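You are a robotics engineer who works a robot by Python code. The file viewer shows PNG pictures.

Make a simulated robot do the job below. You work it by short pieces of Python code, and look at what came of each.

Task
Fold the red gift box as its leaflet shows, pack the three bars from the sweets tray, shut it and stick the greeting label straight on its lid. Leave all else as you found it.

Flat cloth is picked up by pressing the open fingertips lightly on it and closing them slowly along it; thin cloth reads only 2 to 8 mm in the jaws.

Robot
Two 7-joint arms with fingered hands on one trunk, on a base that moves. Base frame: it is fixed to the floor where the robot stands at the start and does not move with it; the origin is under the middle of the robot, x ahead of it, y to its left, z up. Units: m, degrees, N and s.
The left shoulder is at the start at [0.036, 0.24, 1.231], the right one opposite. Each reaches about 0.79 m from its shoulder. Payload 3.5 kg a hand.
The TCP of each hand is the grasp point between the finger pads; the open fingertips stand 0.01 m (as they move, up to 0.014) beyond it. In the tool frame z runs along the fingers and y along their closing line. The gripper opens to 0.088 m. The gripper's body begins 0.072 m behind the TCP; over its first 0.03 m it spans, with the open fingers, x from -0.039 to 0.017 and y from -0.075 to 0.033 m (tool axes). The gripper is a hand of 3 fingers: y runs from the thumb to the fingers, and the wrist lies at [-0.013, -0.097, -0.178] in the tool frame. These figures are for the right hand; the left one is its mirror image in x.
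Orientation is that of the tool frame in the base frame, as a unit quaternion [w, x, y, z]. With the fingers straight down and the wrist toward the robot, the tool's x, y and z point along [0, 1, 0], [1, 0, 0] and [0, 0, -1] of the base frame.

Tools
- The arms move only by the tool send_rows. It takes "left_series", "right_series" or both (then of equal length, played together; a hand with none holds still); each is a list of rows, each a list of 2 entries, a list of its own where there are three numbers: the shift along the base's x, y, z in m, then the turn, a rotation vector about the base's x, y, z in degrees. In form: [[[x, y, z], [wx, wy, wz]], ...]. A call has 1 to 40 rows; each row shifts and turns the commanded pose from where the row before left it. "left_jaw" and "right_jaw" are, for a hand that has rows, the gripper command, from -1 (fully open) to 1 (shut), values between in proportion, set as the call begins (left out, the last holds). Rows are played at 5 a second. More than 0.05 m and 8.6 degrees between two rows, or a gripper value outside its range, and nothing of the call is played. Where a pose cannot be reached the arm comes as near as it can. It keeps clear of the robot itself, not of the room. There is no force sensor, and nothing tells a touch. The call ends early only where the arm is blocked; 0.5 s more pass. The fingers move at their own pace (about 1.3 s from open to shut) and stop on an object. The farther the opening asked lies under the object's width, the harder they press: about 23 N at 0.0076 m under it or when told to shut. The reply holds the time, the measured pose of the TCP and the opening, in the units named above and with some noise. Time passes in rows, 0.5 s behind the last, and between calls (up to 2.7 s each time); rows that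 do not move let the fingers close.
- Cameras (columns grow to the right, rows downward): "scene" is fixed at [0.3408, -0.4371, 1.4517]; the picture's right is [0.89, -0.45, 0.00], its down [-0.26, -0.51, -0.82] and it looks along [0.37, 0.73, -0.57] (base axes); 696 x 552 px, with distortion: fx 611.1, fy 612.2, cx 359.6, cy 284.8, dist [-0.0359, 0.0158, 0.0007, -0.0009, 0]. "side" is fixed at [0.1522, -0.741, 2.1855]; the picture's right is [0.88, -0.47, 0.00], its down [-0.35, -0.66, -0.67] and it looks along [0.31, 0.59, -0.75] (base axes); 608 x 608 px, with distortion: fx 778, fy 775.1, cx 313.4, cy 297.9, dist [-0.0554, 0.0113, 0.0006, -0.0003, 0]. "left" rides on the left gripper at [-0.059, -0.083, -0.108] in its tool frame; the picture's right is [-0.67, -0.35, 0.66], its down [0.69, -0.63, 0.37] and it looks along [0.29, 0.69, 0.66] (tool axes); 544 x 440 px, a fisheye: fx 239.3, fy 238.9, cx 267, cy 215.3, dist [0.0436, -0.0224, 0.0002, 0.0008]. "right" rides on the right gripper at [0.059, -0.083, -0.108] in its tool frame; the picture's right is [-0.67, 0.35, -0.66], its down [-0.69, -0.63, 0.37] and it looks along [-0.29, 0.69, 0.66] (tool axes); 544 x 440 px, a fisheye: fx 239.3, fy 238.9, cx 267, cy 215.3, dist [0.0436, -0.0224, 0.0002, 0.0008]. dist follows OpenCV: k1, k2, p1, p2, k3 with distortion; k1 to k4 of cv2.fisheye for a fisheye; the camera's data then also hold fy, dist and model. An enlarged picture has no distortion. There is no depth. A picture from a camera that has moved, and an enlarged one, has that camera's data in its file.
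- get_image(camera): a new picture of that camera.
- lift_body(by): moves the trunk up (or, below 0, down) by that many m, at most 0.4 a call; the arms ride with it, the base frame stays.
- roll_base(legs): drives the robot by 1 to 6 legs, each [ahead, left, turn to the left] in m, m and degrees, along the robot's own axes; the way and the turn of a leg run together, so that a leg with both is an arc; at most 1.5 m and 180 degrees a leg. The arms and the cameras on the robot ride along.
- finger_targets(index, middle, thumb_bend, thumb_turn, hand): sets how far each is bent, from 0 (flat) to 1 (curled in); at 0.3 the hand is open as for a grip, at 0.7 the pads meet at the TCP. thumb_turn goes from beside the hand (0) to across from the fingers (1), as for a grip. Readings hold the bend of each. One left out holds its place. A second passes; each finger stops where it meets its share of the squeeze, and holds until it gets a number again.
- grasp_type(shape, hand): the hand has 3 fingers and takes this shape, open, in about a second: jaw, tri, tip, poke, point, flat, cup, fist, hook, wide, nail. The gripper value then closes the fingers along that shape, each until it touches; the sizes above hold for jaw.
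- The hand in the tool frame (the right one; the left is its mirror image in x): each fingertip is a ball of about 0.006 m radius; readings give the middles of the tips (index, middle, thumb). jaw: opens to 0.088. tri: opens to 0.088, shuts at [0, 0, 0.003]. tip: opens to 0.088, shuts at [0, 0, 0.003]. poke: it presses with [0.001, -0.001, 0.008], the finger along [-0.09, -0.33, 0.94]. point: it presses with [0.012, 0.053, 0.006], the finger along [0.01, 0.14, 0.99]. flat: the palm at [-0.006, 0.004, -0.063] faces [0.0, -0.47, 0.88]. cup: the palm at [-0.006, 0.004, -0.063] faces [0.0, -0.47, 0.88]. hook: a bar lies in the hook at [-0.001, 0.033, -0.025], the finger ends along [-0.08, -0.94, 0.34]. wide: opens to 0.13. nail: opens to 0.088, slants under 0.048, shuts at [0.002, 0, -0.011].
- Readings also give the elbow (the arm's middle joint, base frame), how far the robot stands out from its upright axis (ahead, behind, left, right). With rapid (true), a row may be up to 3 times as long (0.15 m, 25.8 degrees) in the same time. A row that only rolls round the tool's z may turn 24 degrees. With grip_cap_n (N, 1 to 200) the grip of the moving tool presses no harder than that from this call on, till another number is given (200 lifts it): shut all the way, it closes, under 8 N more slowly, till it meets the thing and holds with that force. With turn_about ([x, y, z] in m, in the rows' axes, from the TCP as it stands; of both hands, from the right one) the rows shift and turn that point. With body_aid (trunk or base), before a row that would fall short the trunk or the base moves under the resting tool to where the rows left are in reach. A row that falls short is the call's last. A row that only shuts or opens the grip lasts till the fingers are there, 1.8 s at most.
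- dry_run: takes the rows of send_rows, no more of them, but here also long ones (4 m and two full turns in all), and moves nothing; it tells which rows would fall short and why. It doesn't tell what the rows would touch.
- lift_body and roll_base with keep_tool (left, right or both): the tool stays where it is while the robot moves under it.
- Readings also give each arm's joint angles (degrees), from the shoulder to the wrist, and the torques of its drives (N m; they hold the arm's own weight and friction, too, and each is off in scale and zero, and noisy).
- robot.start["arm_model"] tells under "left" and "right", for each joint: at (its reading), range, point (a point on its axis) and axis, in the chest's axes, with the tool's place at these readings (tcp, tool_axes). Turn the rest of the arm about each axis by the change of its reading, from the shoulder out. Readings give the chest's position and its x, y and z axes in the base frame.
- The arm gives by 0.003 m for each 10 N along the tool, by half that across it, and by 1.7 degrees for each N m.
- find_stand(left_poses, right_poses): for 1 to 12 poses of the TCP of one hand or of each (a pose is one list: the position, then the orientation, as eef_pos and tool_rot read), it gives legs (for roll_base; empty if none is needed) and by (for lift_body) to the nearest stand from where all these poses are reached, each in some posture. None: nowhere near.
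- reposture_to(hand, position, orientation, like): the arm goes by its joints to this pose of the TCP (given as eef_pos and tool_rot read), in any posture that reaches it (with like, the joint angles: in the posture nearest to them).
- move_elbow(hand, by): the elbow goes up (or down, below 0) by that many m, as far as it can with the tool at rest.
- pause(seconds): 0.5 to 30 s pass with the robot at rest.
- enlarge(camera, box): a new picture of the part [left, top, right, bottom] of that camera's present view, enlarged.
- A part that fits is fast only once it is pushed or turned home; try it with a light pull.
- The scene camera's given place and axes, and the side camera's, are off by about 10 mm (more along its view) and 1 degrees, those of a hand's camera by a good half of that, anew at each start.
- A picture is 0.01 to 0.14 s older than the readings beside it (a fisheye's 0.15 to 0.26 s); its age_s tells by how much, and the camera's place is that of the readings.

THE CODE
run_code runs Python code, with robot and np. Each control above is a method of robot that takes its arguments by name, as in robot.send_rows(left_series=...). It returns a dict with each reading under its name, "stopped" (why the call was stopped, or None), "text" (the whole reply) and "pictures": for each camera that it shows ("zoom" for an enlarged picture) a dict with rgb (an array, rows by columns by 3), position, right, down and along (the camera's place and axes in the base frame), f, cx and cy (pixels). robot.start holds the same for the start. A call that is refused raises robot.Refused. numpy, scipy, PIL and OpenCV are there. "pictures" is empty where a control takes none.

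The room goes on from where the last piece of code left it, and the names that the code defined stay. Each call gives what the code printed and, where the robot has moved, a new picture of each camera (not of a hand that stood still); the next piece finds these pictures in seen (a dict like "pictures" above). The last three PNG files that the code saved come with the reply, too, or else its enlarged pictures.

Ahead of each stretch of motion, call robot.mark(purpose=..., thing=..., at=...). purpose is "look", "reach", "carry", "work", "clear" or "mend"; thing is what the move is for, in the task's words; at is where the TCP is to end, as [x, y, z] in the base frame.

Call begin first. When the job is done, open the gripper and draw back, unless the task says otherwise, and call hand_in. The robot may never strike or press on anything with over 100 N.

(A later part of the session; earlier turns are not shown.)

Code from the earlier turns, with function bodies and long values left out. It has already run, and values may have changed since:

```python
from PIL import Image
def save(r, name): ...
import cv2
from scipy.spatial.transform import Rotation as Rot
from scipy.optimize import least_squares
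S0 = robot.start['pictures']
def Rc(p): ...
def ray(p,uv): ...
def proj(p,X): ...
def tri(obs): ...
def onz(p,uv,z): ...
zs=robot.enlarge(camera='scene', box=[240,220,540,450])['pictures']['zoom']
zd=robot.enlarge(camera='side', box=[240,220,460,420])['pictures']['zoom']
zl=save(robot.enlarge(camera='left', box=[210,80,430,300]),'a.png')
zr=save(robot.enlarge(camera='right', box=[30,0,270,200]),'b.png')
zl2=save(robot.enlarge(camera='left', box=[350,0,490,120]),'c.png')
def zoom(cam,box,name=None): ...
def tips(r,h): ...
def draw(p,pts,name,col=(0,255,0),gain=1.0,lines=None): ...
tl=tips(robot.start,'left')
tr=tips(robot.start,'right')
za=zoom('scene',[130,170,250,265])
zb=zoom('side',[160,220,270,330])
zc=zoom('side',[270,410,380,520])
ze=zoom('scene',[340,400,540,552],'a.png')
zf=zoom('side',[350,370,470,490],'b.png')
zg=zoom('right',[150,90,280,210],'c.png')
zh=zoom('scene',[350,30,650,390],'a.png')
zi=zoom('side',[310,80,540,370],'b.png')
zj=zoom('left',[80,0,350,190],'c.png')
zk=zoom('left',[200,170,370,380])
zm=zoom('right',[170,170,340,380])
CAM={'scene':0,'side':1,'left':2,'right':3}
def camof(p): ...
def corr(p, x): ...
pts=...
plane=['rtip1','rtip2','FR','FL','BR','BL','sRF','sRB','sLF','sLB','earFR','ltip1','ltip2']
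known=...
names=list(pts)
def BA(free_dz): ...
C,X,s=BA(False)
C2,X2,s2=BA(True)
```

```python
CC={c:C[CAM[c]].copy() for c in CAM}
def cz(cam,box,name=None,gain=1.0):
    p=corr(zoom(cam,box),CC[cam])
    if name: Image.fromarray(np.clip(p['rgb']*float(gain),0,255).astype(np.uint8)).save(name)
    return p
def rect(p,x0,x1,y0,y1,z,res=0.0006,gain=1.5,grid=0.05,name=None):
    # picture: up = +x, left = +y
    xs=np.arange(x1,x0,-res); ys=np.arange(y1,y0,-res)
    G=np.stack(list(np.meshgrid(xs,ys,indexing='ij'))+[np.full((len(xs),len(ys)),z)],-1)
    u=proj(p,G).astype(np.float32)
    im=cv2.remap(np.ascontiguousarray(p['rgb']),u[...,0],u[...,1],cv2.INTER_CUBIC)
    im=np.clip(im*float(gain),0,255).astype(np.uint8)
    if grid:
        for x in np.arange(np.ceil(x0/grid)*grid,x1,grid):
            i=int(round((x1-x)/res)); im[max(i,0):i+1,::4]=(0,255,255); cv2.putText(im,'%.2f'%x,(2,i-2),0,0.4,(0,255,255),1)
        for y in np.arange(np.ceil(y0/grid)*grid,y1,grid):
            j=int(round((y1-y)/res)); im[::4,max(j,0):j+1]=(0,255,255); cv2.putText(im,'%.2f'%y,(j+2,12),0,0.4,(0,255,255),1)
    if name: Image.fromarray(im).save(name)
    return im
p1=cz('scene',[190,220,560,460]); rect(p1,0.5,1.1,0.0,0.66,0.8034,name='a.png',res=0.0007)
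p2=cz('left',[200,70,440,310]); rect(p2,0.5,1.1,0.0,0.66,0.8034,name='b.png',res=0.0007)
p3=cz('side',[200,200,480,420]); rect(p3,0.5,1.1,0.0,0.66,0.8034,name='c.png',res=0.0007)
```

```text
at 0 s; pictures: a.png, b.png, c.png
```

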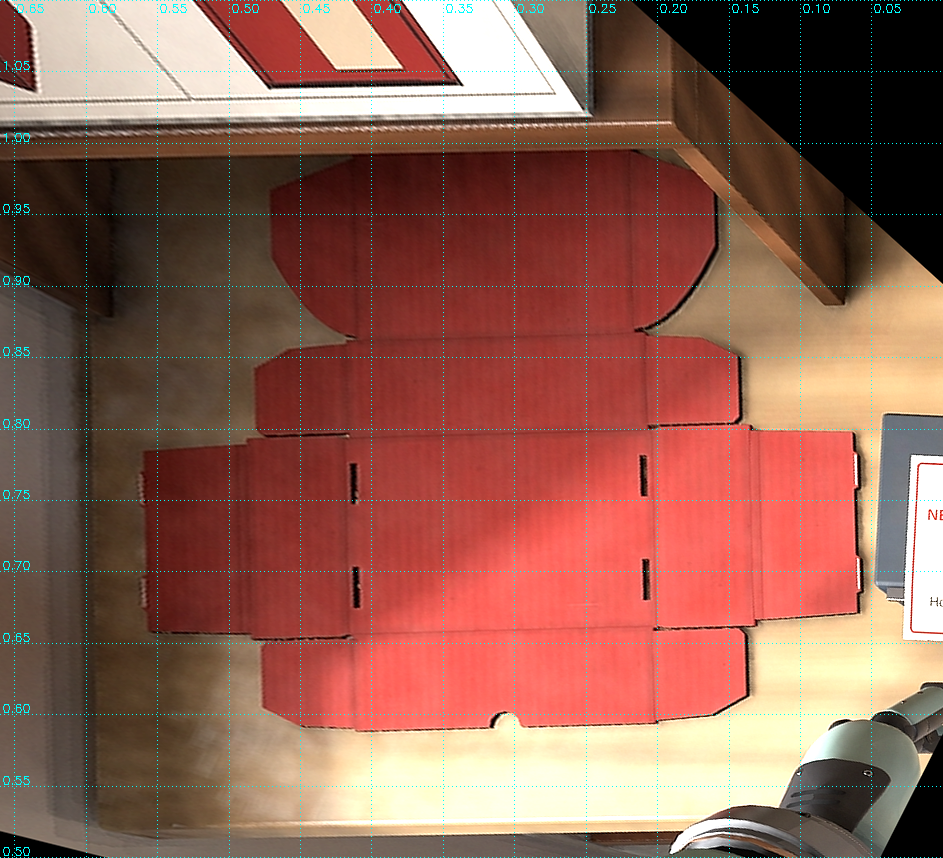

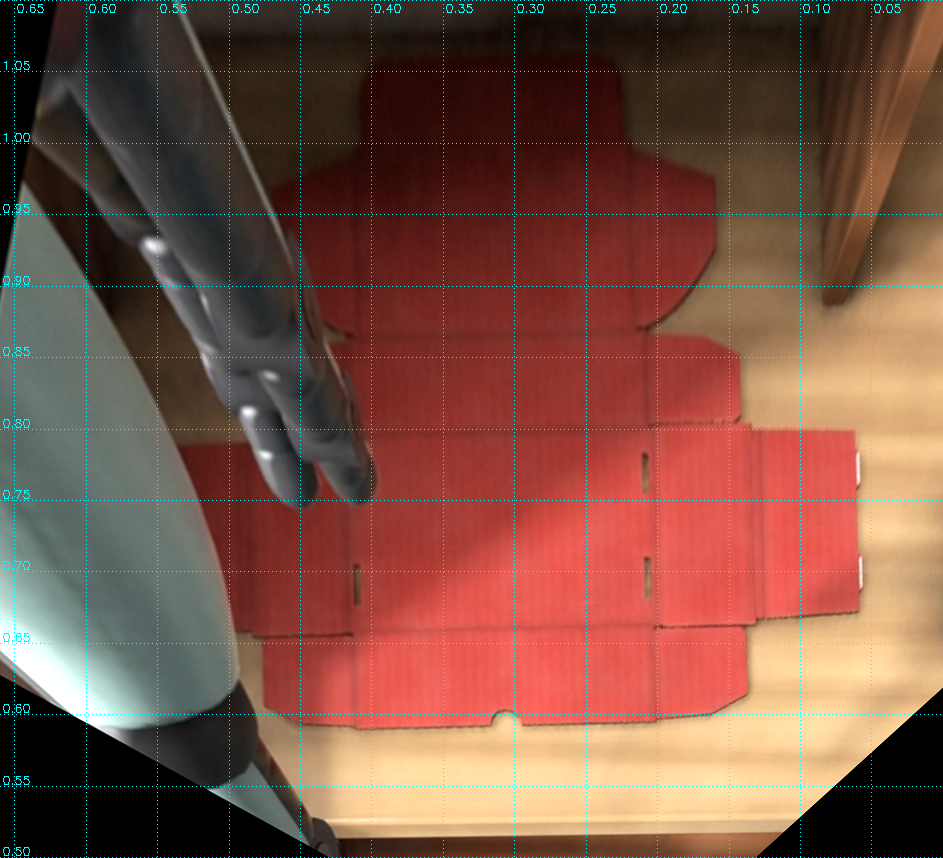

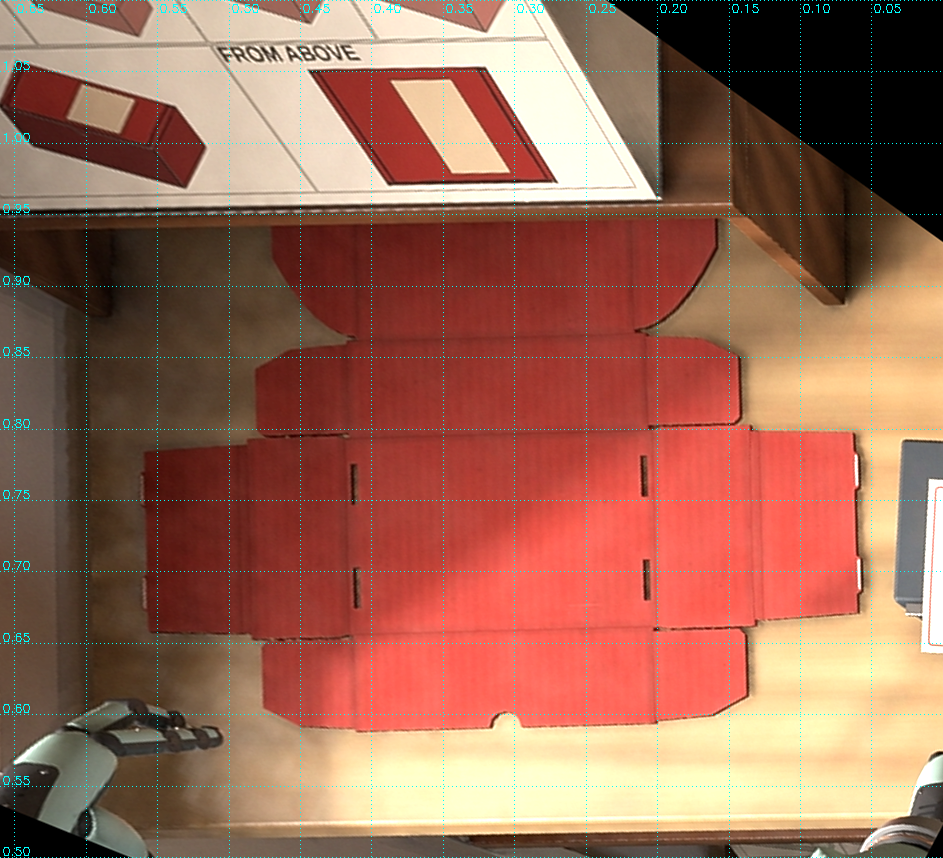

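```python
q1=cz('scene',[380,360,490,447],'a.png',1.2)
q2=cz('scene',[300,350,410,437],'b.png',1.2)
q3=cz('scene',[410,290,530,385],'c.png',1.5)
```

```text
at 0 s; pictures: a.png, b.png, c.png
```

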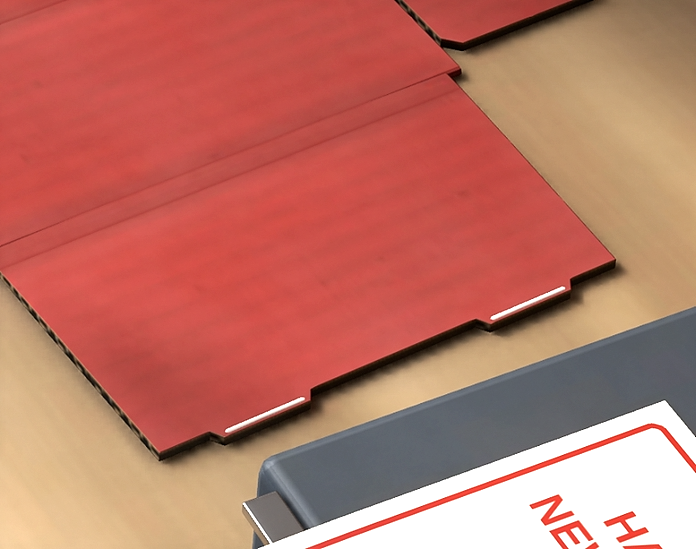

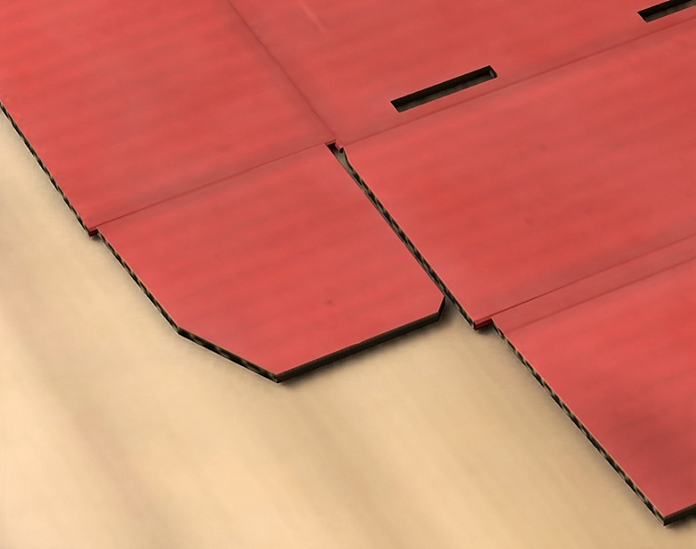

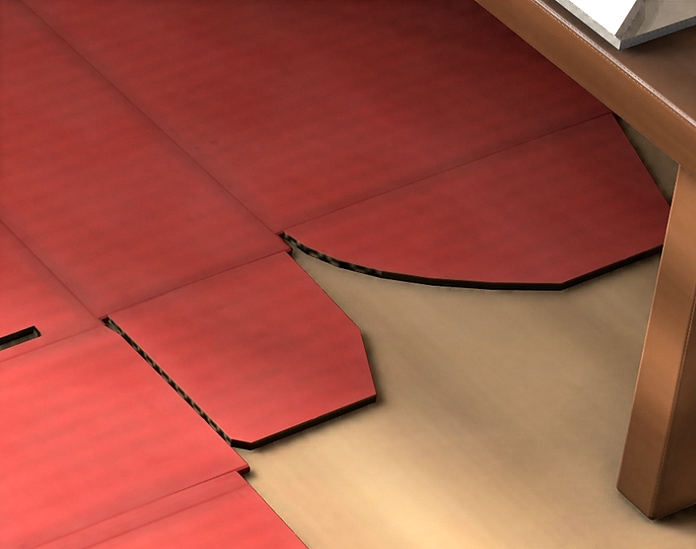

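```python
q1=cz('scene',[490,280,600,390],'a.png',1.5)
q2=cz('side',[410,280,510,380],'b.png',1.5)
q3=cz('left',[280,25,370,115],'c.png',1.5)
```

```text
at 0 s; pictures: a.png, b.png, c.png
```

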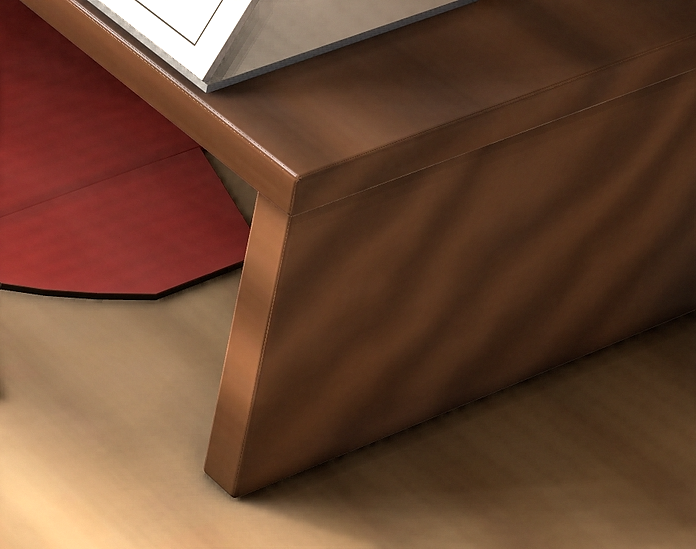

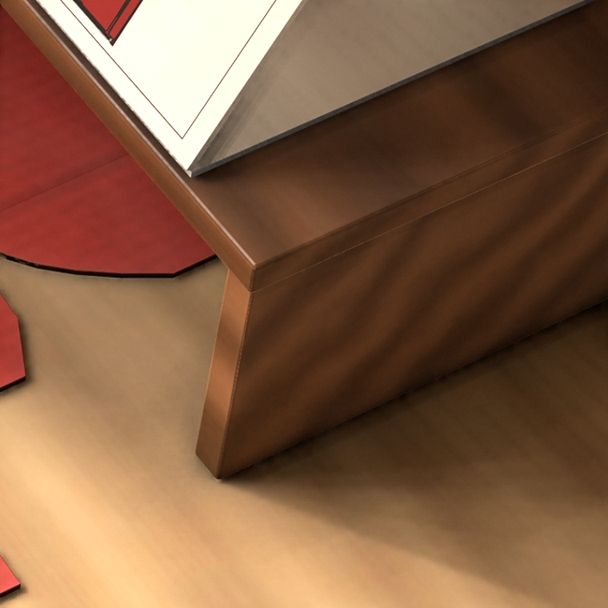

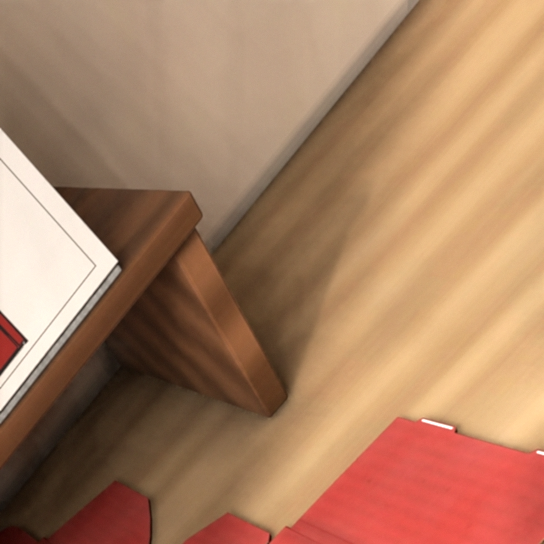

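```python
print('foot out',tri([(q1,(235,498)),(q2,(219,480)),(q3,(288,397))]))
print('foot in',tri([(q1,(204,472)),(q2,(195,453)),(q3,(270,417))]))
print('top',tri([(q1,(297,177)),(q2,(254,265)),(q3,(190,191))]))
print('under',tri([(q1,(290,215)),(q2,(251,292)),(q3,(202,219))]))
# leaflet rectified
TL,TR,BR_=X['lfTL'],X['lfTR'],X['lfBR']
def rectq(p,O,u,v,W,H,res,name,gain=1.6):
    a=np.arange(0,W,res); b=np.arange(0,H,res)
    G=O+a[None,:,None]*u+b[:,None,None]*v
    m=proj(p,G).astype(np.float32)
    im=np.clip(cv2.remap(np.ascontiguousarray(p['rgb']),m[...,0],m[...,1],cv2.INTER_CUBIC)*float(gain),0,255).astype(np.uint8)
    if name: Image.fromarray(im).save(name)
    return im
u=(TR-TL); W=np.linalg.norm(u); u/=W; v=BR_-TR; v-=u*(v@u); H=np.linalg.norm(v); v/=H; print(W,H)
pa=cz('scene',[450,185,540,285]); rectq(pa,TL+u*0.22+v*0.19,u,v,0.2,0.11,0.0002,'a.png')
pa=cz('scene',[395,50,610,240]); rectq(pa,TL+v*0.03,u,v,W,0.19,0.0003,'b.png',2.0)
```

```text
foot out (array([0.8886, 0.0693, 0.8014]), [0.0004, 0.0004, 0.0001])
foot in (array([0.8879, 0.0836, 0.8015]), [0.0001, 0.0001, 0.0002])
top (array([0.8832, 0.066 , 0.9304]), [0.0002, 0.0005, 0.0007])
under (array([0.8843, 0.0665, 0.9156]), [0.0005, 0.0003, 0.0003])
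0.4180746596928189 0.29979499272114724
at 0 s; pictures: a.png, b.png
```

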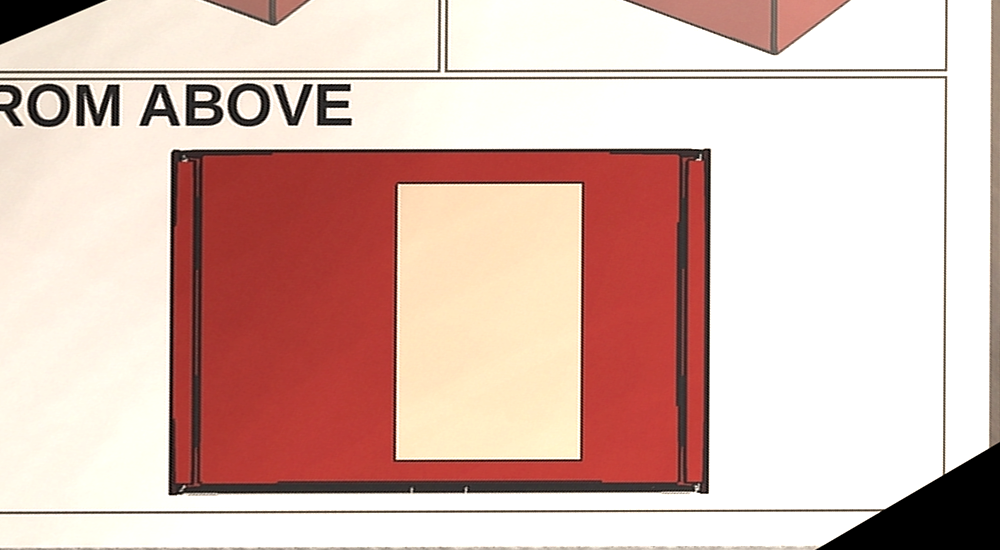

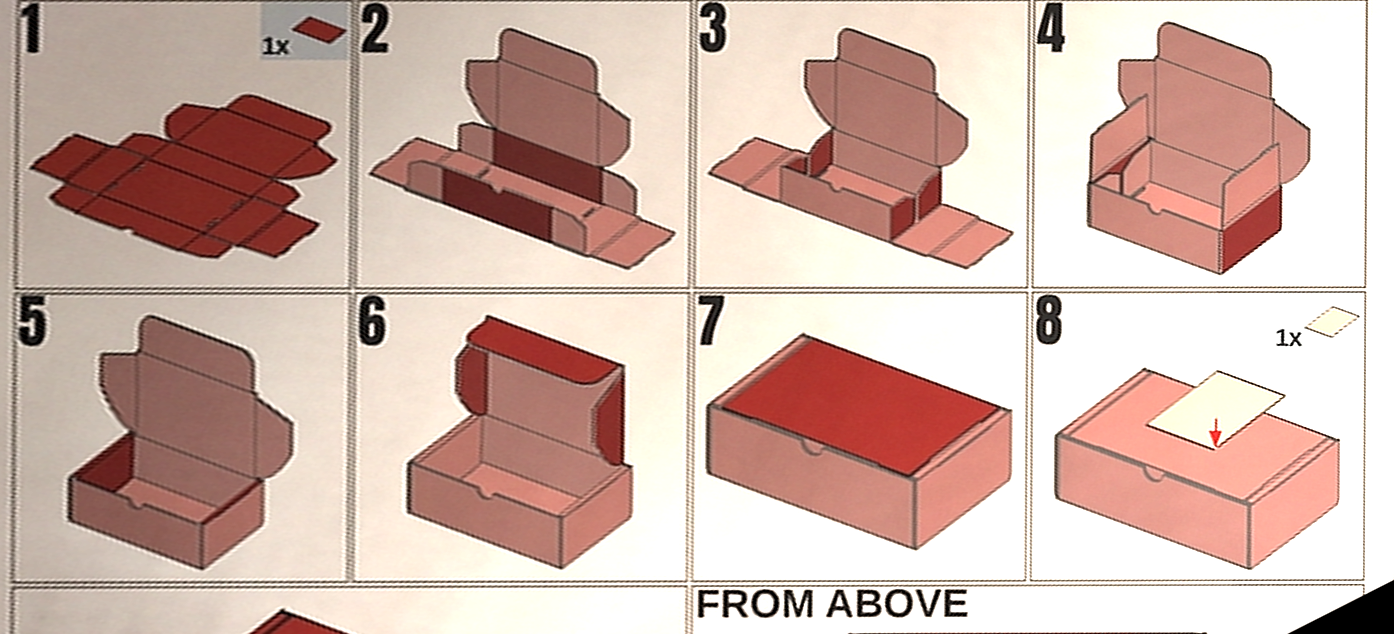

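```python
q1=cz('side',[0,300,320,608],'a.png',1.5)
q2=cz('side',[0,120,320,420],'b.png',1.3)
q3=cz('scene',[0,100,400,400],'c.png',1.3)
```

```text
at 0 s; pictures: a.png, b.png, c.png
```

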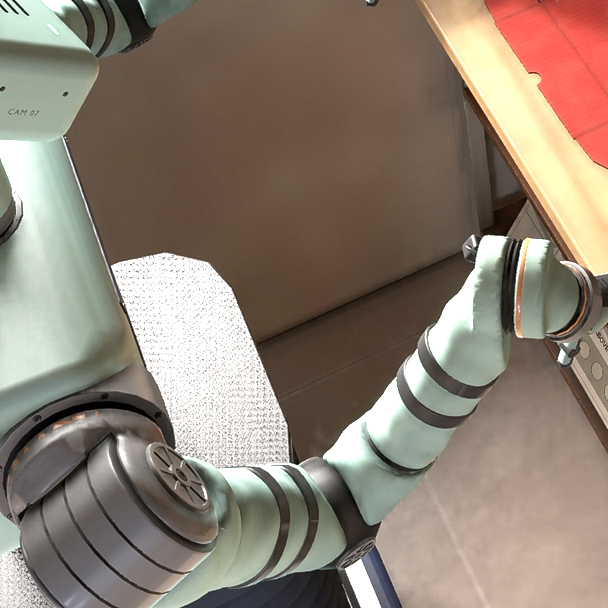

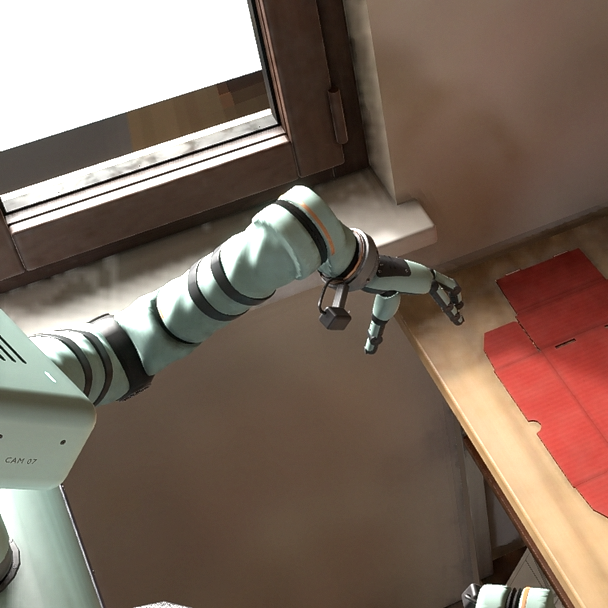

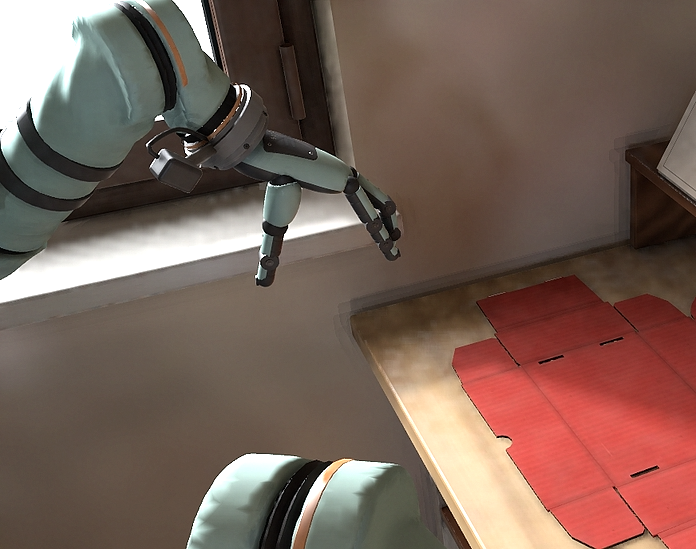

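```python
print('wall floor',onz(q1,(260,343),0),onz(q1,(465,262),0))
print('sill corner',tri([(q2,(437,228)),(q3,(402,214))]))
print('table corner',onz(q3,(351,316),0.801), onz(q3,(600,247),0.801))
print('deck',onz(q1,(205,260),0.3),onz(q1,(290,440),0.3))
ang=np.arctan2(X['rtip1'][0]-X['ltip1'][0],X['ltip1'][1]-X['rtip1'][1]); print(np.degrees(ang))
c0=(X['FR']+X['FL']+X['BR']+X['BL'])/4; print(c0)
ex=np.array([np.cos(ang),np.sin(ang),0]); ey=np.array([-np.sin(ang),np.cos(ang),0])
def rectb(p,a0,a1,b0,b1,res,name,gain=1.5,c=None,ang_=None,grid=0.02,z=None):
    c=c0 if c is None else np.array(c,float); a_=ang if ang_ is None else ang_
    c=c.copy()
    if z is not None: c[2]=z
    e1=np.array([np.cos(a_),np.sin(a_),0]); e2=np.array([-np.sin(a_),np.cos(a_),0])
    im=rectq(p,c+e1*a1+e2*b1,-e2,-e1,b1-b0,a1-a0,res,None,gain)
    for x in np.arange(np.ceil(a0/grid)*grid,a1,grid):
        i=int(round((a1-x)/res)); im[max(i,0):i+1,::6]=(0,255,255); cv2.putText(im,'%d'%round(x*1000),(2,i-2),0,0.4,(0,255,255),1)
    for y in np.arange(np.ceil(b0/grid)*grid,b1,grid):
        j=int(round((b1-y)/res)); im[::6,max(j,0):j+1]=(0,255,255); cv2.putText(im,'%d'%round(y*1000),(j+2,12),0,0.4,(0,255,255),1)
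    Image.fromarray(im).save(name)
pa=cz('scene',[290,300,490,445]); rectb(pa,-0.15,0.16,-0.27,-0.06,0.00025,'a.png',1.2)
pa=cz('left',[220,85,350,240]); rectb(pa,0.12,0.35,-0.18,0.18,0.0003,'b.png',2.5)
pt=cz('side',[400,420,608,600]); rect(pt,0.52,0.95,-0.47,-0.12,0.826,0.0004,1.2,name='c.png')
```

```text
wall floor [0.192 0.612 0.   ] [0.5611 0.5947 0.    ]
sill corner (array([0.5846, 0.5501, 0.9359]), [0.0002, 0.0002])
table corner [0.5222 0.5933 0.801 ] [0.8432 0.6095 0.801 ]
deck [0.1586 0.6005 0.3   ] [0.1747 0.2648 0.3   ]
1.4686660792633321
[0.7284 0.309  0.8034]
at 0 s; pictures: a.png, b.png, c.png
```

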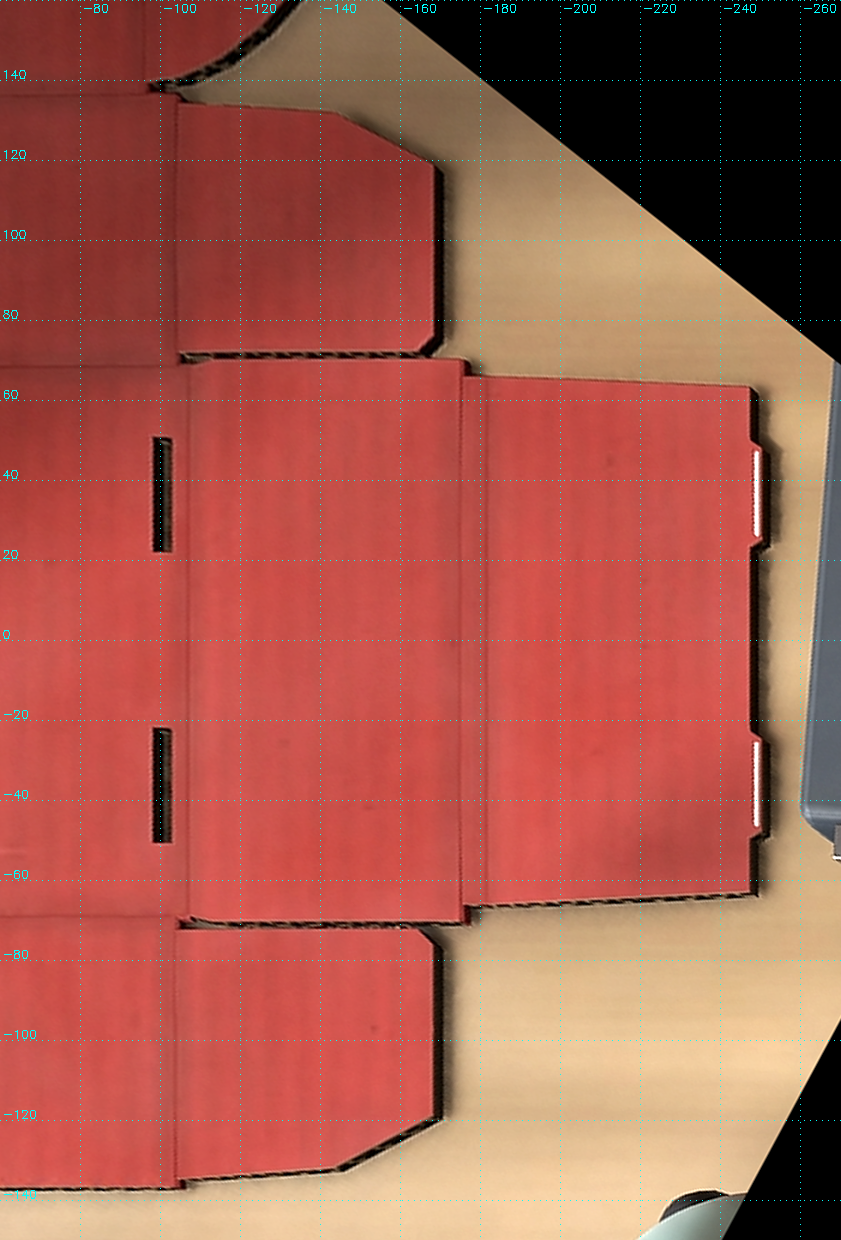

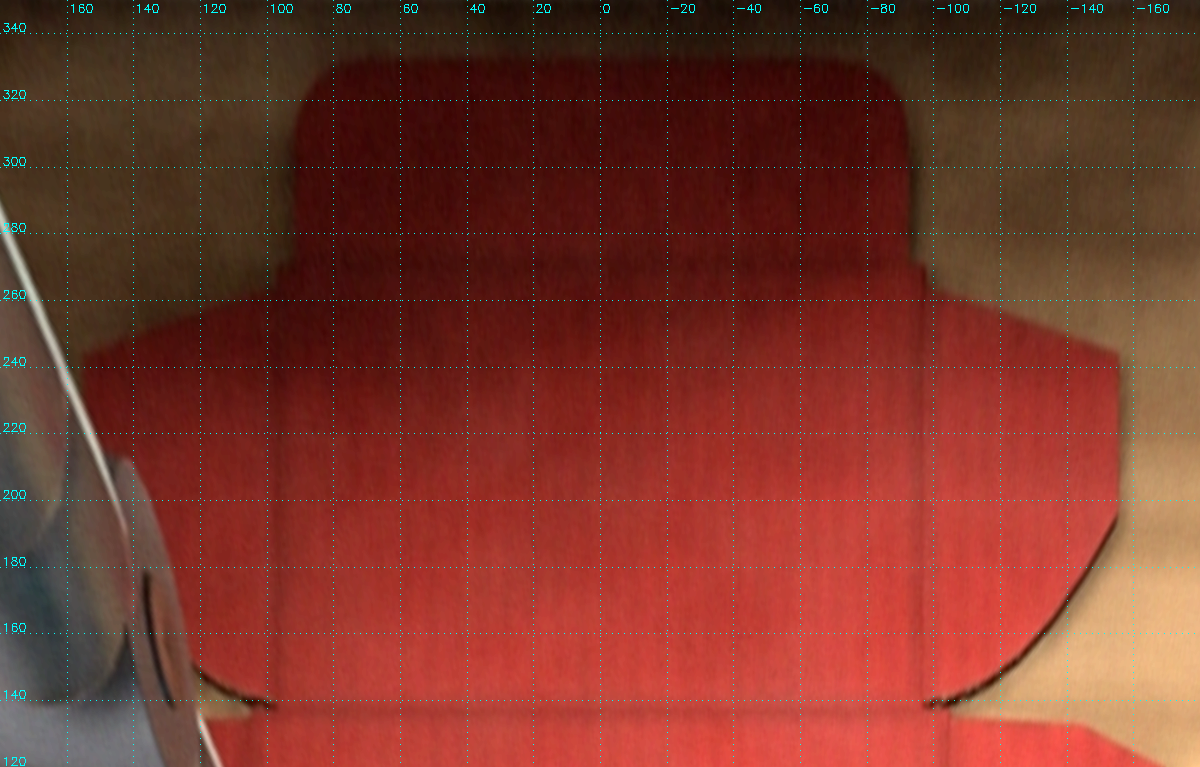

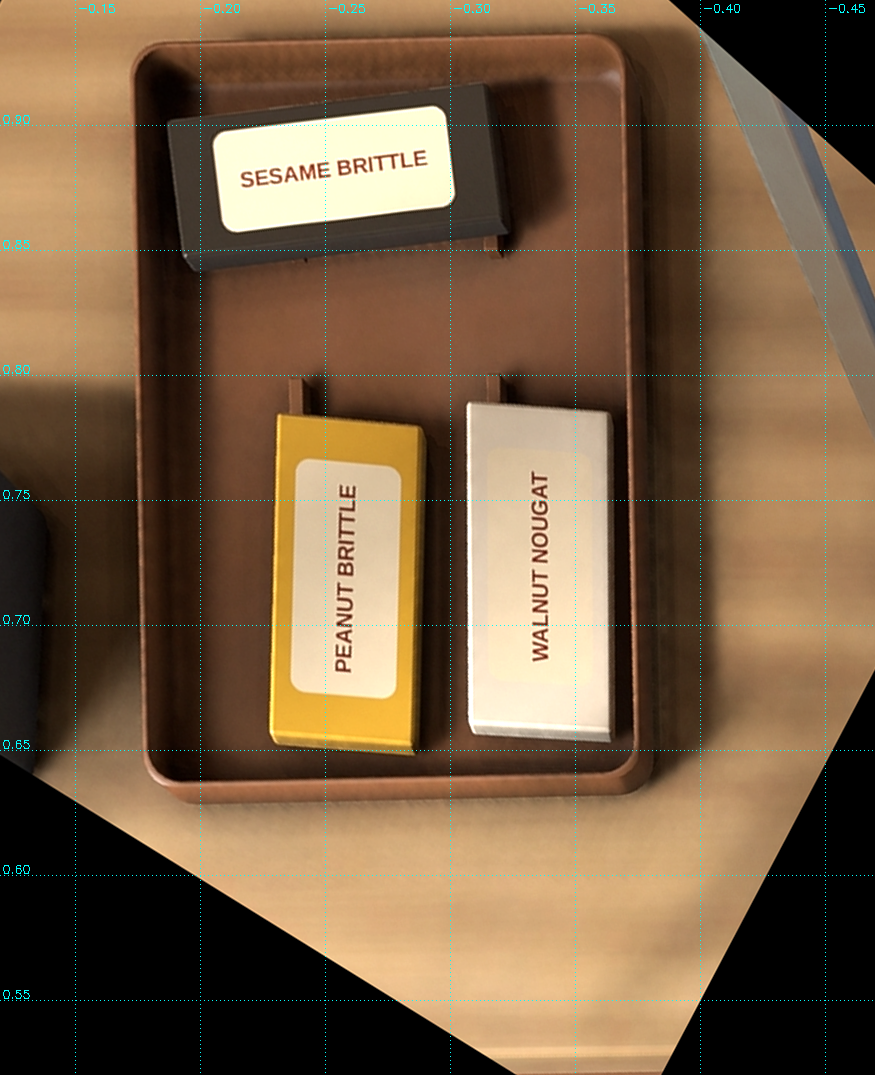

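```python
za_=corr(za,CC['scene']); zb_=corr(zb,CC['side'])
Rl=Rot.from_quat(np.roll(robot.start['left_tool_rot'],-1)); pl=np.array(robot.start['left_eef_pos'])
for n,a,b in [('idx tip',(542,393),(443,321)),('idx dip',(527,362),(436,312)),('idx pip',(485,297),(415,285)),('idx mcp',(409,162),(376,218)),('mid pip',(532,238),(436,235)),('mid mcp',(412,118),(365,182)),('th tip',(122,478),(189,406)),('th ip',(135,419),(204,380)),('th mcp',(153,303),(213,318)),('th base',(180,165),(238,255))]:
    Xp,e=tri([(za_,a),(zb_,b)]); print(n,Rl.inv().apply(Xp-pl),e)
d=robot.dry_run(left_series=[[[0.2,0,-0.2],[0,0,0]]])
print(d['text'])
print(robot.find_stand(left_poses=[[0.728,0.309,0.81,0,0.707,0.707,0]],right_poses=[[0.5,0.25,0.85,0,0.707,0.707,0]])['text'])
pa=cz('scene',[0,70,260,280],'a.png',1.5)
```

```text
idx tip [-0.0044  0.0492  0.0024] [0.0004, 0.0004]
idx dip [-0.0101  0.0451 -0.01  ] [0.0002, 0.0002]
idx pip [-0.0132  0.037  -0.031 ] [0.0004, 0.0004]
idx mcp [-0.0091  0.0261 -0.0668] [0.0012, 0.0012]
mid pip [ 0.0026  0.0532 -0.0354] [0.0, 0.0]
mid mcp [ 0.0071  0.0303 -0.0696] [0.0, 0.0]
th tip [ 0.0003 -0.0501  0.0022] [0.0, 0.0]
th ip [-0.0074 -0.0451 -0.0164] [0.0002, 0.0002]
th mcp [-0.0044 -0.0363 -0.0425] [0.0005, 0.0005]
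th base [-0.0144 -0.026  -0.079 ] [0.0006, 0.0006]
every row is in reach
left fingertips at the last pose, as now bent (base frame): [[0.713, 0.308, 0.83], [0.714, 0.322, 0.829], [0.614, 0.313, 0.831]]
legs: [[0.15, 0.075, 0.0]]
by: -0.1
at 0 s; pictures: scene, side, a.png
```

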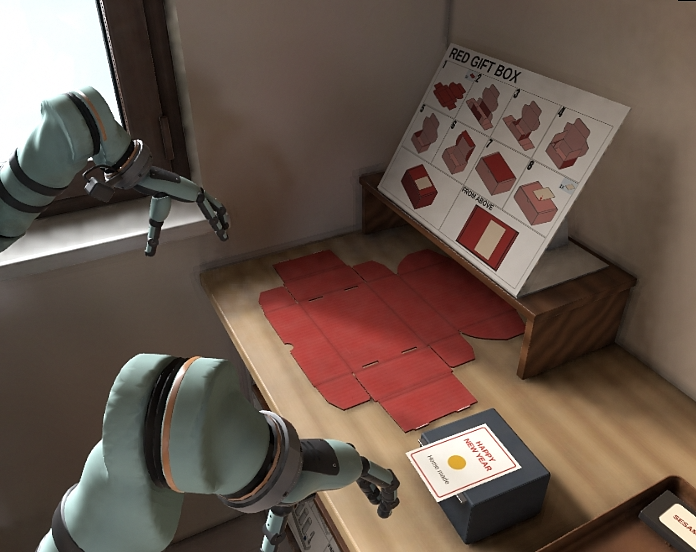

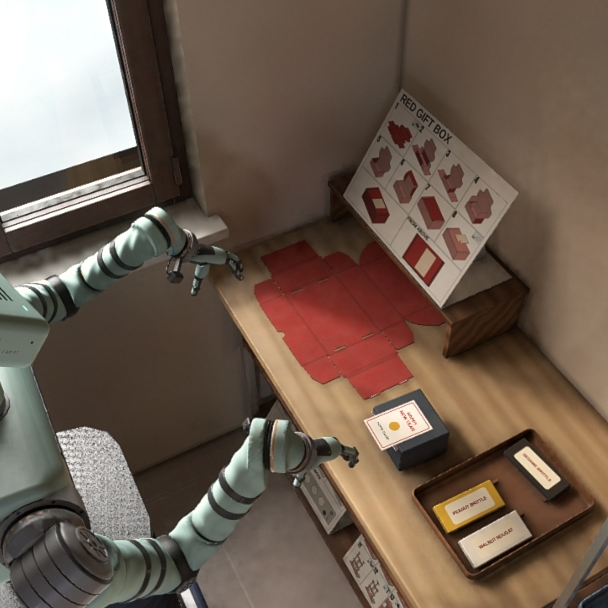

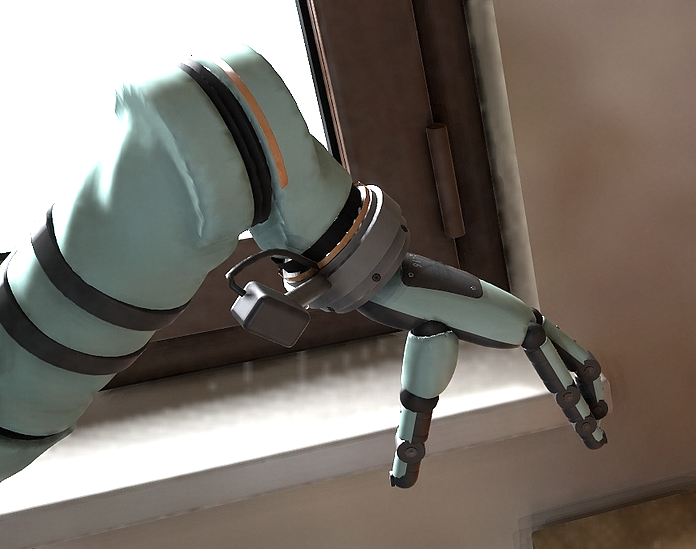

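```python
AM=robot.start['arm_model']
def rv(v): return Rot.from_rotvec(np.radians(v))
def Rx(a): return rv([a,0,0])
def Ry(a): return rv([0,a,0])
def Rz(a): return rv([0,0,a])
DOWN=Rot.from_matrix(np.array([[0,1,0],[1,0,0],[0,0,-1]]).T)
def ori(yaw=0,pitch=0,roll=0,spin=0):
    # pitch>0: fingers point forward; roll>0: fingers point to the left; yaw about z; spin about the tool's z first
    return Rz(yaw)*Rx(roll)*Ry(-pitch)*Rz(spin)*DOWN
def rod(a,t):
    K=np.array([[0,-a[2],a[1]],[a[2],0,-a[0]],[-a[1],a[0],0]]); return np.eye(3)+np.sin(t)*K+(1-np.cos(t))*K@K
AMn={h:dict(at=np.radians(m['at']),rng=np.radians(m['range']),pt=np.array(m['point']),ax=np.array(m['axis'])/np.linalg.norm(m['axis'],axis=1)[:,None],tcp=np.array(m['tcp']),R=Rot.from_matrix(np.array(m['tool_axes']).T).as_matrix()) for h,m in AM.items()}
def fk(h,q,ch):
    m=AMn[h]; R=ch[1].copy(); t=ch[0].copy(); P=[];A=[]
    for i in range(7):
        P.append(R@m['pt'][i]+t); A.append(R@m['ax'][i])
        Ri=rod(m['ax'][i],q[i]-m['at'][i]); t=t+R@(m['pt'][i]-Ri@m['pt'][i]); R=R@Ri
    return R@m['tcp']+t,R@m['R'],np.array(P),np.array(A)
def chest(r): return np.array(r['chest position']),np.array(r['chest axes']).T
def chest_at(x,y,hd,dz=0):
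    c,R=chest(robot.start); Z=Rz(hd).as_matrix(); return Z@(c-[0.0032,-0.0021,0])+[x,y,dz],Z@R
def ik(h,p,R,ch,q0,it=60,w0=0.0,qn=None):
    m=AMn[h]; q=np.array(q0,float); Rm=R.as_matrix(); lo,hi=m['rng'][:,0]+0.05,m['rng'][:,1]-0.05
    for k in range(it):
        t,Rt,P,A=fk(h,q,ch)
        e=np.r_[p-t,0.2*Rot.from_matrix(Rm@Rt.T).as_rotvec()]
        if np.linalg.norm(e)<2e-4 and (w0==0 or k>8): break
        J=np.r_[np.cross(A,t-P).T,0.2*A.T]
        free=np.ones(7)
        for _ in range(2):
            Jf=J*free; Ji=Jf.T@np.linalg.inv(Jf@Jf.T+2e-4*np.eye(6)); dq=Ji@e
            if w0: dq+=free*((np.eye(7)-Ji@Jf)@(w0*(qn-q)*np.array([1,1,1,.3,.2,.2,.2])))
            bad=((q+dq<lo)|(q+dq>hi))&(free>0)
            if not bad.any(): break
            free[bad]=0
        s=np.abs(dq).max(); q=np.clip(q+dq*min(1,0.3/max(s,1e-9)),lo,hi)
    t,Rt,P,A=fk(h,q,ch)
    return q,np.linalg.norm(p-t),np.degrees(Rot.from_matrix(Rm@Rt.T).magnitude()),P
Q0={h:np.radians(robot.start[h+'_joint angles']) for h in ('left','right')}
for h in Q0: print(fk(h,Q0[h],chest(robot.start))[0],robot.start[h+'_eef_pos'],fk(h,Q0[h],chest(robot.start))[2][3])
def track(h,poses,ch,q0,p0=None,R0=None,w0=0.02):
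    q=q0.copy(); t,Rt,_,_=fk(h,q,ch); p0=t; R0=Rot.from_matrix(Rt); out=[]
    qn=np.radians([25,15,0,100,0,0,0]); 
    for nm,p,R in poses:
        p=np.array(p,float); d=(R*R0.inv()).as_rotvec(); n=int(max(np.linalg.norm(p-p0)/0.05,np.degrees(np.linalg.norm(d))/12,1))+1
        for s in np.arange(1,n+1)/n:
            qn[4:]=q[4:]
            q,ep,er,P=ik(h,p0+(p-p0)*s,Rot.from_rotvec(d*s)*R0,ch,q,it=25,w0=w0,qn=qn)
        out.append((nm,q.copy(),ep,er,P)); p0,R0=p,R
    return out
def show(out):
    for nm,q,ep,er,P in out: print('%-10s'%nm,np.round(np.degrees(q)).astype(int),'err %.3f %.0f'%(ep,er),'elb',np.round(P[3],2),'wr',np.round(P[5],2))
cw=np.array([0.55,0.23,0.803])
def B(a,b,z): return cw+np.array([a,b,z])/1000
PL=[('press',[0.743,0.33,0.812],ori()),('hold',B(15,25,9),ori()),('tilt',B(-15,25,9),ori(pitch=15)),('earB0',B(88,158,45),ori(roll=-28)),('earB1',B(25,90,45),ori(roll=-20)),('earF0',B(-88,150,45),ori(roll=-20)),
('side0',B(-85,160,-50),ori(-20,55)),('side1',B(-85,110,20),ori(-20,55)),('roll0',B(0,170,135),ori(-90)),('roll1',B(0,104,25),ori(-90)),('hold',B(0,45,9),ori(roll=-15))]
PR=[('front0',B(-150,-100,-50),ori(40,50)),('front1',B(-80,-100,10),ori(40,50)),('up',B(0,-250,150),ori(40,30)),('lid0',B(210,-135,40),ori(20,0,50)),('lid1',B(30,-135,140),ori(20,0,60)),('earB0',B(88,-158,45),ori(roll=28)),('earB1',B(25,-90,45),ori(roll=20)),('earF0',B(-88,-150,45),ori(roll=20)),('hold',B(0,-45,9),ori(roll=15)),
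('side0',B(-85,-160,-50),ori(20,55)),('side1',B(-85,-110,20),ori(20,55)),('roll0',B(0,-170,135),ori(90)),('roll1',B(0,-104,25),ori(90)),('bar',[0.72,-0.33,0.82],ori(80)),('bar2',[0.88,-0.26,0.82],ori(0)),('put',[0.62,0.23,0.82],ori(0))]
for bs in [(0.08,0.05,10,-0.05),(0.10,0.10,5,-0.05)]:
    ch=chest_at(*bs); print(bs); show(track('left',PL,ch,Q0['left'])); show(track('right',PR,ch,Q0['right']))
```

```text
[0.4628 0.3129 1.0327] [0.465, 0.315, 1.0297] [0.1647 0.4287 1.033 ]
[ 0.4586 -0.1541  1.0067] [0.4603, -0.1528, 1.0047] [ 0.1711 -0.1705  0.9694]
(0.08, 0.05, 10, -0.05)
press      [ 67  10 -14  18  39 -46  11] err 0.008 2 elb [0.36 0.32 1.07] wr [0.63 0.34 0.99]
hold       [ 25   6 -15  94  30 -90  40] err 0.000 0 elb [0.2  0.33 0.91] wr [0.47 0.27 0.99]
tilt       [ 11  10 -20 107  17 -71  38] err 0.000 0 elb [0.13 0.34 0.89] wr [0.4  0.27 0.96]
earB0      [ 40  24   1  61  75 -77  17] err 0.000 0 elb [0.26 0.42 0.98] wr [0.54 0.48 1.  ]
earB1      [ 27  20  -6  91  62 -85  37] err 0.000 0 elb [0.2  0.4  0.93] wr [0.48 0.39 1.01]
earF0      [  8  27   4 111  73 -91  35] err 0.000 0 elb [0.09 0.44 0.91] wr [0.37 0.45 1.01]
side0      [ -3   7  17  78 130 -61 -95] err 0.000 0 elb [0.05 0.34 0.88] wr [0.28 0.47 0.78]
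side1      [-10   7   7 100 116 -45 -84] err 0.000 0 elb [0.01 0.32 0.88] wr [0.28 0.42 0.85]
roll0      [  53   42  -23   64  132 -122  -38] err 0.000 0 elb [0.28 0.49 1.07] wr [0.56 0.5  1.12]
roll1      [  44   26  -15   61  109 -115  -46] err 0.000 0 elb [0.28 0.42 1.  ] wr [0.56 0.43 1.01]
hold       [ 20   8  -6  96  47 -87  35] err 0.000 0 elb [0.18 0.35 0.9 ] wr [0.45 0.33 0.98]
front0     [-25  -9 -25  94 -65  22  34] err 0.000 0 elb [ 0.03 -0.14  0.91] wr [ 0.26 -0.01  0.79]
front1     [ -5   9 -37 102 -58  -8  64] err 0.000 0 elb [ 0.13 -0.21  0.88] wr [ 0.33 -0.01  0.85]
up         [ 22  57 -34 130  32 -50  56] err 0.000 0 elb [ 0.3  -0.39  1.02] wr [ 0.43 -0.14  1.06]
lid0       [ 62  22 -52  31 132 -39  -2] err 0.019 4 elb [ 0.43 -0.17  1.05] wr [ 0.69 -0.07  0.96]
lid1       [ 40  45 -45  98  88 -33  56] err 0.000 0 elb [ 0.37 -0.32  1.02] wr [ 0.54 -0.09  1.02]
earB0      [ 36  26 -35  91  42 -70  85] err 0.000 0 elb [ 0.36 -0.24  0.96] wr [ 0.54 -0.02  1.  ]
earB1      [ 34  11 -37  95  32 -91  93] err 0.000 0 elb [ 0.33 -0.17  0.94] wr [0.48 0.07 1.01]
earF0      [  13   13  -38  123   28 -103   94] err 0.000 0 elb [ 0.23 -0.21  0.89] wr [0.37 0.01 1.01]
hold       [ 33  -1 -38  85  20 -90  91] err 0.000 0 elb [ 0.3  -0.11  0.93] wr [0.45 0.13 0.98]
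side0      [  5  21 -61  89 -78 -63 131] err 0.000 0 elb [ 0.19 -0.26  0.89] wr [ 0.28 -0.01  0.78]
side1      [  4  14 -57 100 -71 -57 109] err 0.000 0 elb [ 0.17 -0.22  0.88] wr [0.28 0.04 0.85]
roll0      [ 61  47 -55  98 108 -72  -6] err 0.000 0 elb [ 0.43 -0.29  1.1 ] wr [ 0.56 -0.04  1.12]
roll1      [ 47  23 -44  80  89 -77 -14] err 0.000 0 elb [ 0.39 -0.2   0.99] wr [0.56 0.03 1.01]
bar        [ 55  44   0  16  98 -97 -76] err 0.024 7 elb [ 0.42 -0.3   1.09] wr [ 0.67 -0.41  1.01]
bar2       [ 66  36 -63  16  87 -31  13] err 0.048 8 elb [ 0.44 -0.23  1.09] wr [ 0.72 -0.26  1.  ]
put        [ 58 -14 -30  44  14 -85  85] err 0.000 0 elb [ 0.35 -0.01  1.02] wr [0.52 0.22 1.  ]
(0.1, 0.1, 5, -0.05)
press      [ 52  13 -15  47  35 -64  30] err 0.000 0 elb [0.36 0.38 1.01] wr [0.65 0.34 0.99]
hold       [ 19   4 -18 102  26 -95  48] err 0.000 0 elb [0.21 0.36 0.9 ] wr [0.47 0.27 0.99]
tilt       [  7  10 -26 113   9 -75  49] err 0.000 0 elb [0.15 0.39 0.88] wr [0.4  0.27 0.96]
earB0      [ 29  25   0  81  72 -79  30] err 0.000 0 elb [0.26 0.47 0.95] wr [0.54 0.48 1.  ]
earB1      [ 19  20  -8 104  57 -88  47] err 0.000 0 elb [0.21 0.45 0.92] wr [0.48 0.39 1.01]
earF0      [ -1  26   2 123  67 -91  43] err 0.000 0 elb [0.1  0.48 0.91] wr [0.37 0.45 1.01]
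side0      [ -14    6   10   88  135  -51 -104] err 0.000 0 elb [0.03 0.37 0.89] wr [0.28 0.47 0.78]
side1      [-20   8   0 108 120 -33 -95] err 0.000 0 elb [0.   0.38 0.9 ] wr [0.28 0.42 0.85]
roll0      [  44   53  -27   84  132 -108  -33] err 0.000 0 elb [0.29 0.56 1.07] wr [0.56 0.5  1.12]
roll1      [  35   33  -21   79  110 -106  -38] err 0.000 0 elb [0.28 0.49 0.98] wr [0.56 0.43 1.01]
hold       [ 13   7  -9 106  41 -89  43] err 0.000 0 elb [0.18 0.38 0.89] wr [0.45 0.33 0.98]
front0     [-23   5 -33  99 -42  17  25] err 0.000 0 elb [ 0.03 -0.15  0.9 ] wr [ 0.26 -0.01  0.79]
front1     [ -8  14 -37 107 -35  -3  41] err 0.000 0 elb [ 0.11 -0.2   0.89] wr [ 0.33 -0.01  0.85]
up         [ 21  63 -34 130  36 -41  50] err 0.000 0 elb [ 0.27 -0.38  1.05] wr [ 0.43 -0.14  1.06]
lid0       [ 63  13 -24  17 115 -56  -8] err 0.011 3 elb [ 0.44 -0.11  1.06] wr [ 0.7  -0.07  0.95]
lid1       [ 28  30 -21 100  91 -61  49] err 0.000 0 elb [ 0.31 -0.25  0.95] wr [ 0.54 -0.09  1.02]
earB0      [ 29  18 -23  94  44 -75  70] err 0.000 0 elb [ 0.32 -0.19  0.93] wr [ 0.54 -0.02  1.  ]
earB1      [ 26   6 -30 101  30 -92  80] err 0.000 0 elb [ 0.29 -0.13  0.91] wr [0.48 0.07 1.01]
earF0      [   5   11  -33  128   28 -100   80] err 0.000 0 elb [ 0.18 -0.17  0.88] wr [0.37 0.01 1.01]
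hold       [ 25  -2 -36  93  18 -91  82] err 0.000 0 elb [ 0.27 -0.08  0.91] wr [0.45 0.13 0.98]
side0      [ -2  24 -55  94 -91 -52 133] err 0.000 0 elb [ 0.14 -0.23  0.89] wr [ 0.28 -0.01  0.78]
side1      [ -5  16 -52 106 -82 -43 107] err 0.000 0 elb [ 0.12 -0.2   0.89] wr [0.28 0.04 0.85]
roll0      [ 64  52 -61 102 113 -67 -12] err 0.000 0 elb [ 0.42 -0.28  1.12] wr [ 0.56 -0.04  1.12]
roll1      [ 48  28 -49  86  93 -74 -16] err 0.000 0 elb [ 0.39 -0.2   1.  ] wr [0.56 0.03 1.01]
bar        [ 53  47 -22  23 116 -92 -77] err 0.035 10 elb [ 0.4  -0.29  1.08] wr [ 0.66 -0.39  1.01]
bar2       [ 68  39 -82  23 100 -26  14] err 0.055 9 elb [ 0.44 -0.22  1.1 ] wr [ 0.71 -0.25  1.  ]
put        [ 50 -10 -36  60  19 -92  85] err 0.000 0 elb [ 0.35 -0.01  0.98] wr [0.52 0.22 1.  ]
at 0 s; pictures: none, as the robot has not moved
```

```python
last=robot.start
def st(r,keys=('eef_pos','width','elbow','joint angles')):
    global last
    last=r
    print('t',r['time_s'],'stopped',r['stopped'])
    for h in ('left','right'): print(h,*[r[h+'_'+k] for k in keys])
robot.mark(purpose='reach',thing='red gift box blank',at=[0.74,0.32,0.81])
r=robot.move_elbow(hand='left',by=-0.07); st(r)
r=robot.lift_body(by=-0.06); st(r); print(r['chest position'],r['chest axes'],r['stands out'])
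```

```text
t 1.2 stopped None
left [0.4639, 0.3138, 1.0309] 0.0877 [0.1905, 0.3265, 0.983] [27.9, 18.1, 15.9, 120.8, 74.5, -142.8, 58.2]
right [0.46, -0.153, 1.0049] 0.0878 [0.1694, -0.1696, 0.9691] [27.6, -10.9, 0.8, 122.0, 36.6, -136.5, 50.6]
t 2.5 stopped None
left [0.4644, 0.3141, 0.9704] 0.0877 [0.1611, 0.4945, 1.0399] [25.7, 61.5, -7.2, 124.8, 81.8, -105.1, 73.4]
right [0.4596, -0.1533, 0.9444] 0.0879 [0.2072, -0.2852, 0.9119] [31.8, 12.9, -12.7, 126.3, 63.9, -146.0, 83.9]
[0.008, 0.0022, 1.1697] [[0.993, -0.0001, -0.1179], [0.0, 1.0, -0.0009], [0.1179, 0.0009, 0.993]] [0.528, 0.23, 0.572, 0.344]
at 2 s; pictures: scene, right, left, side
```

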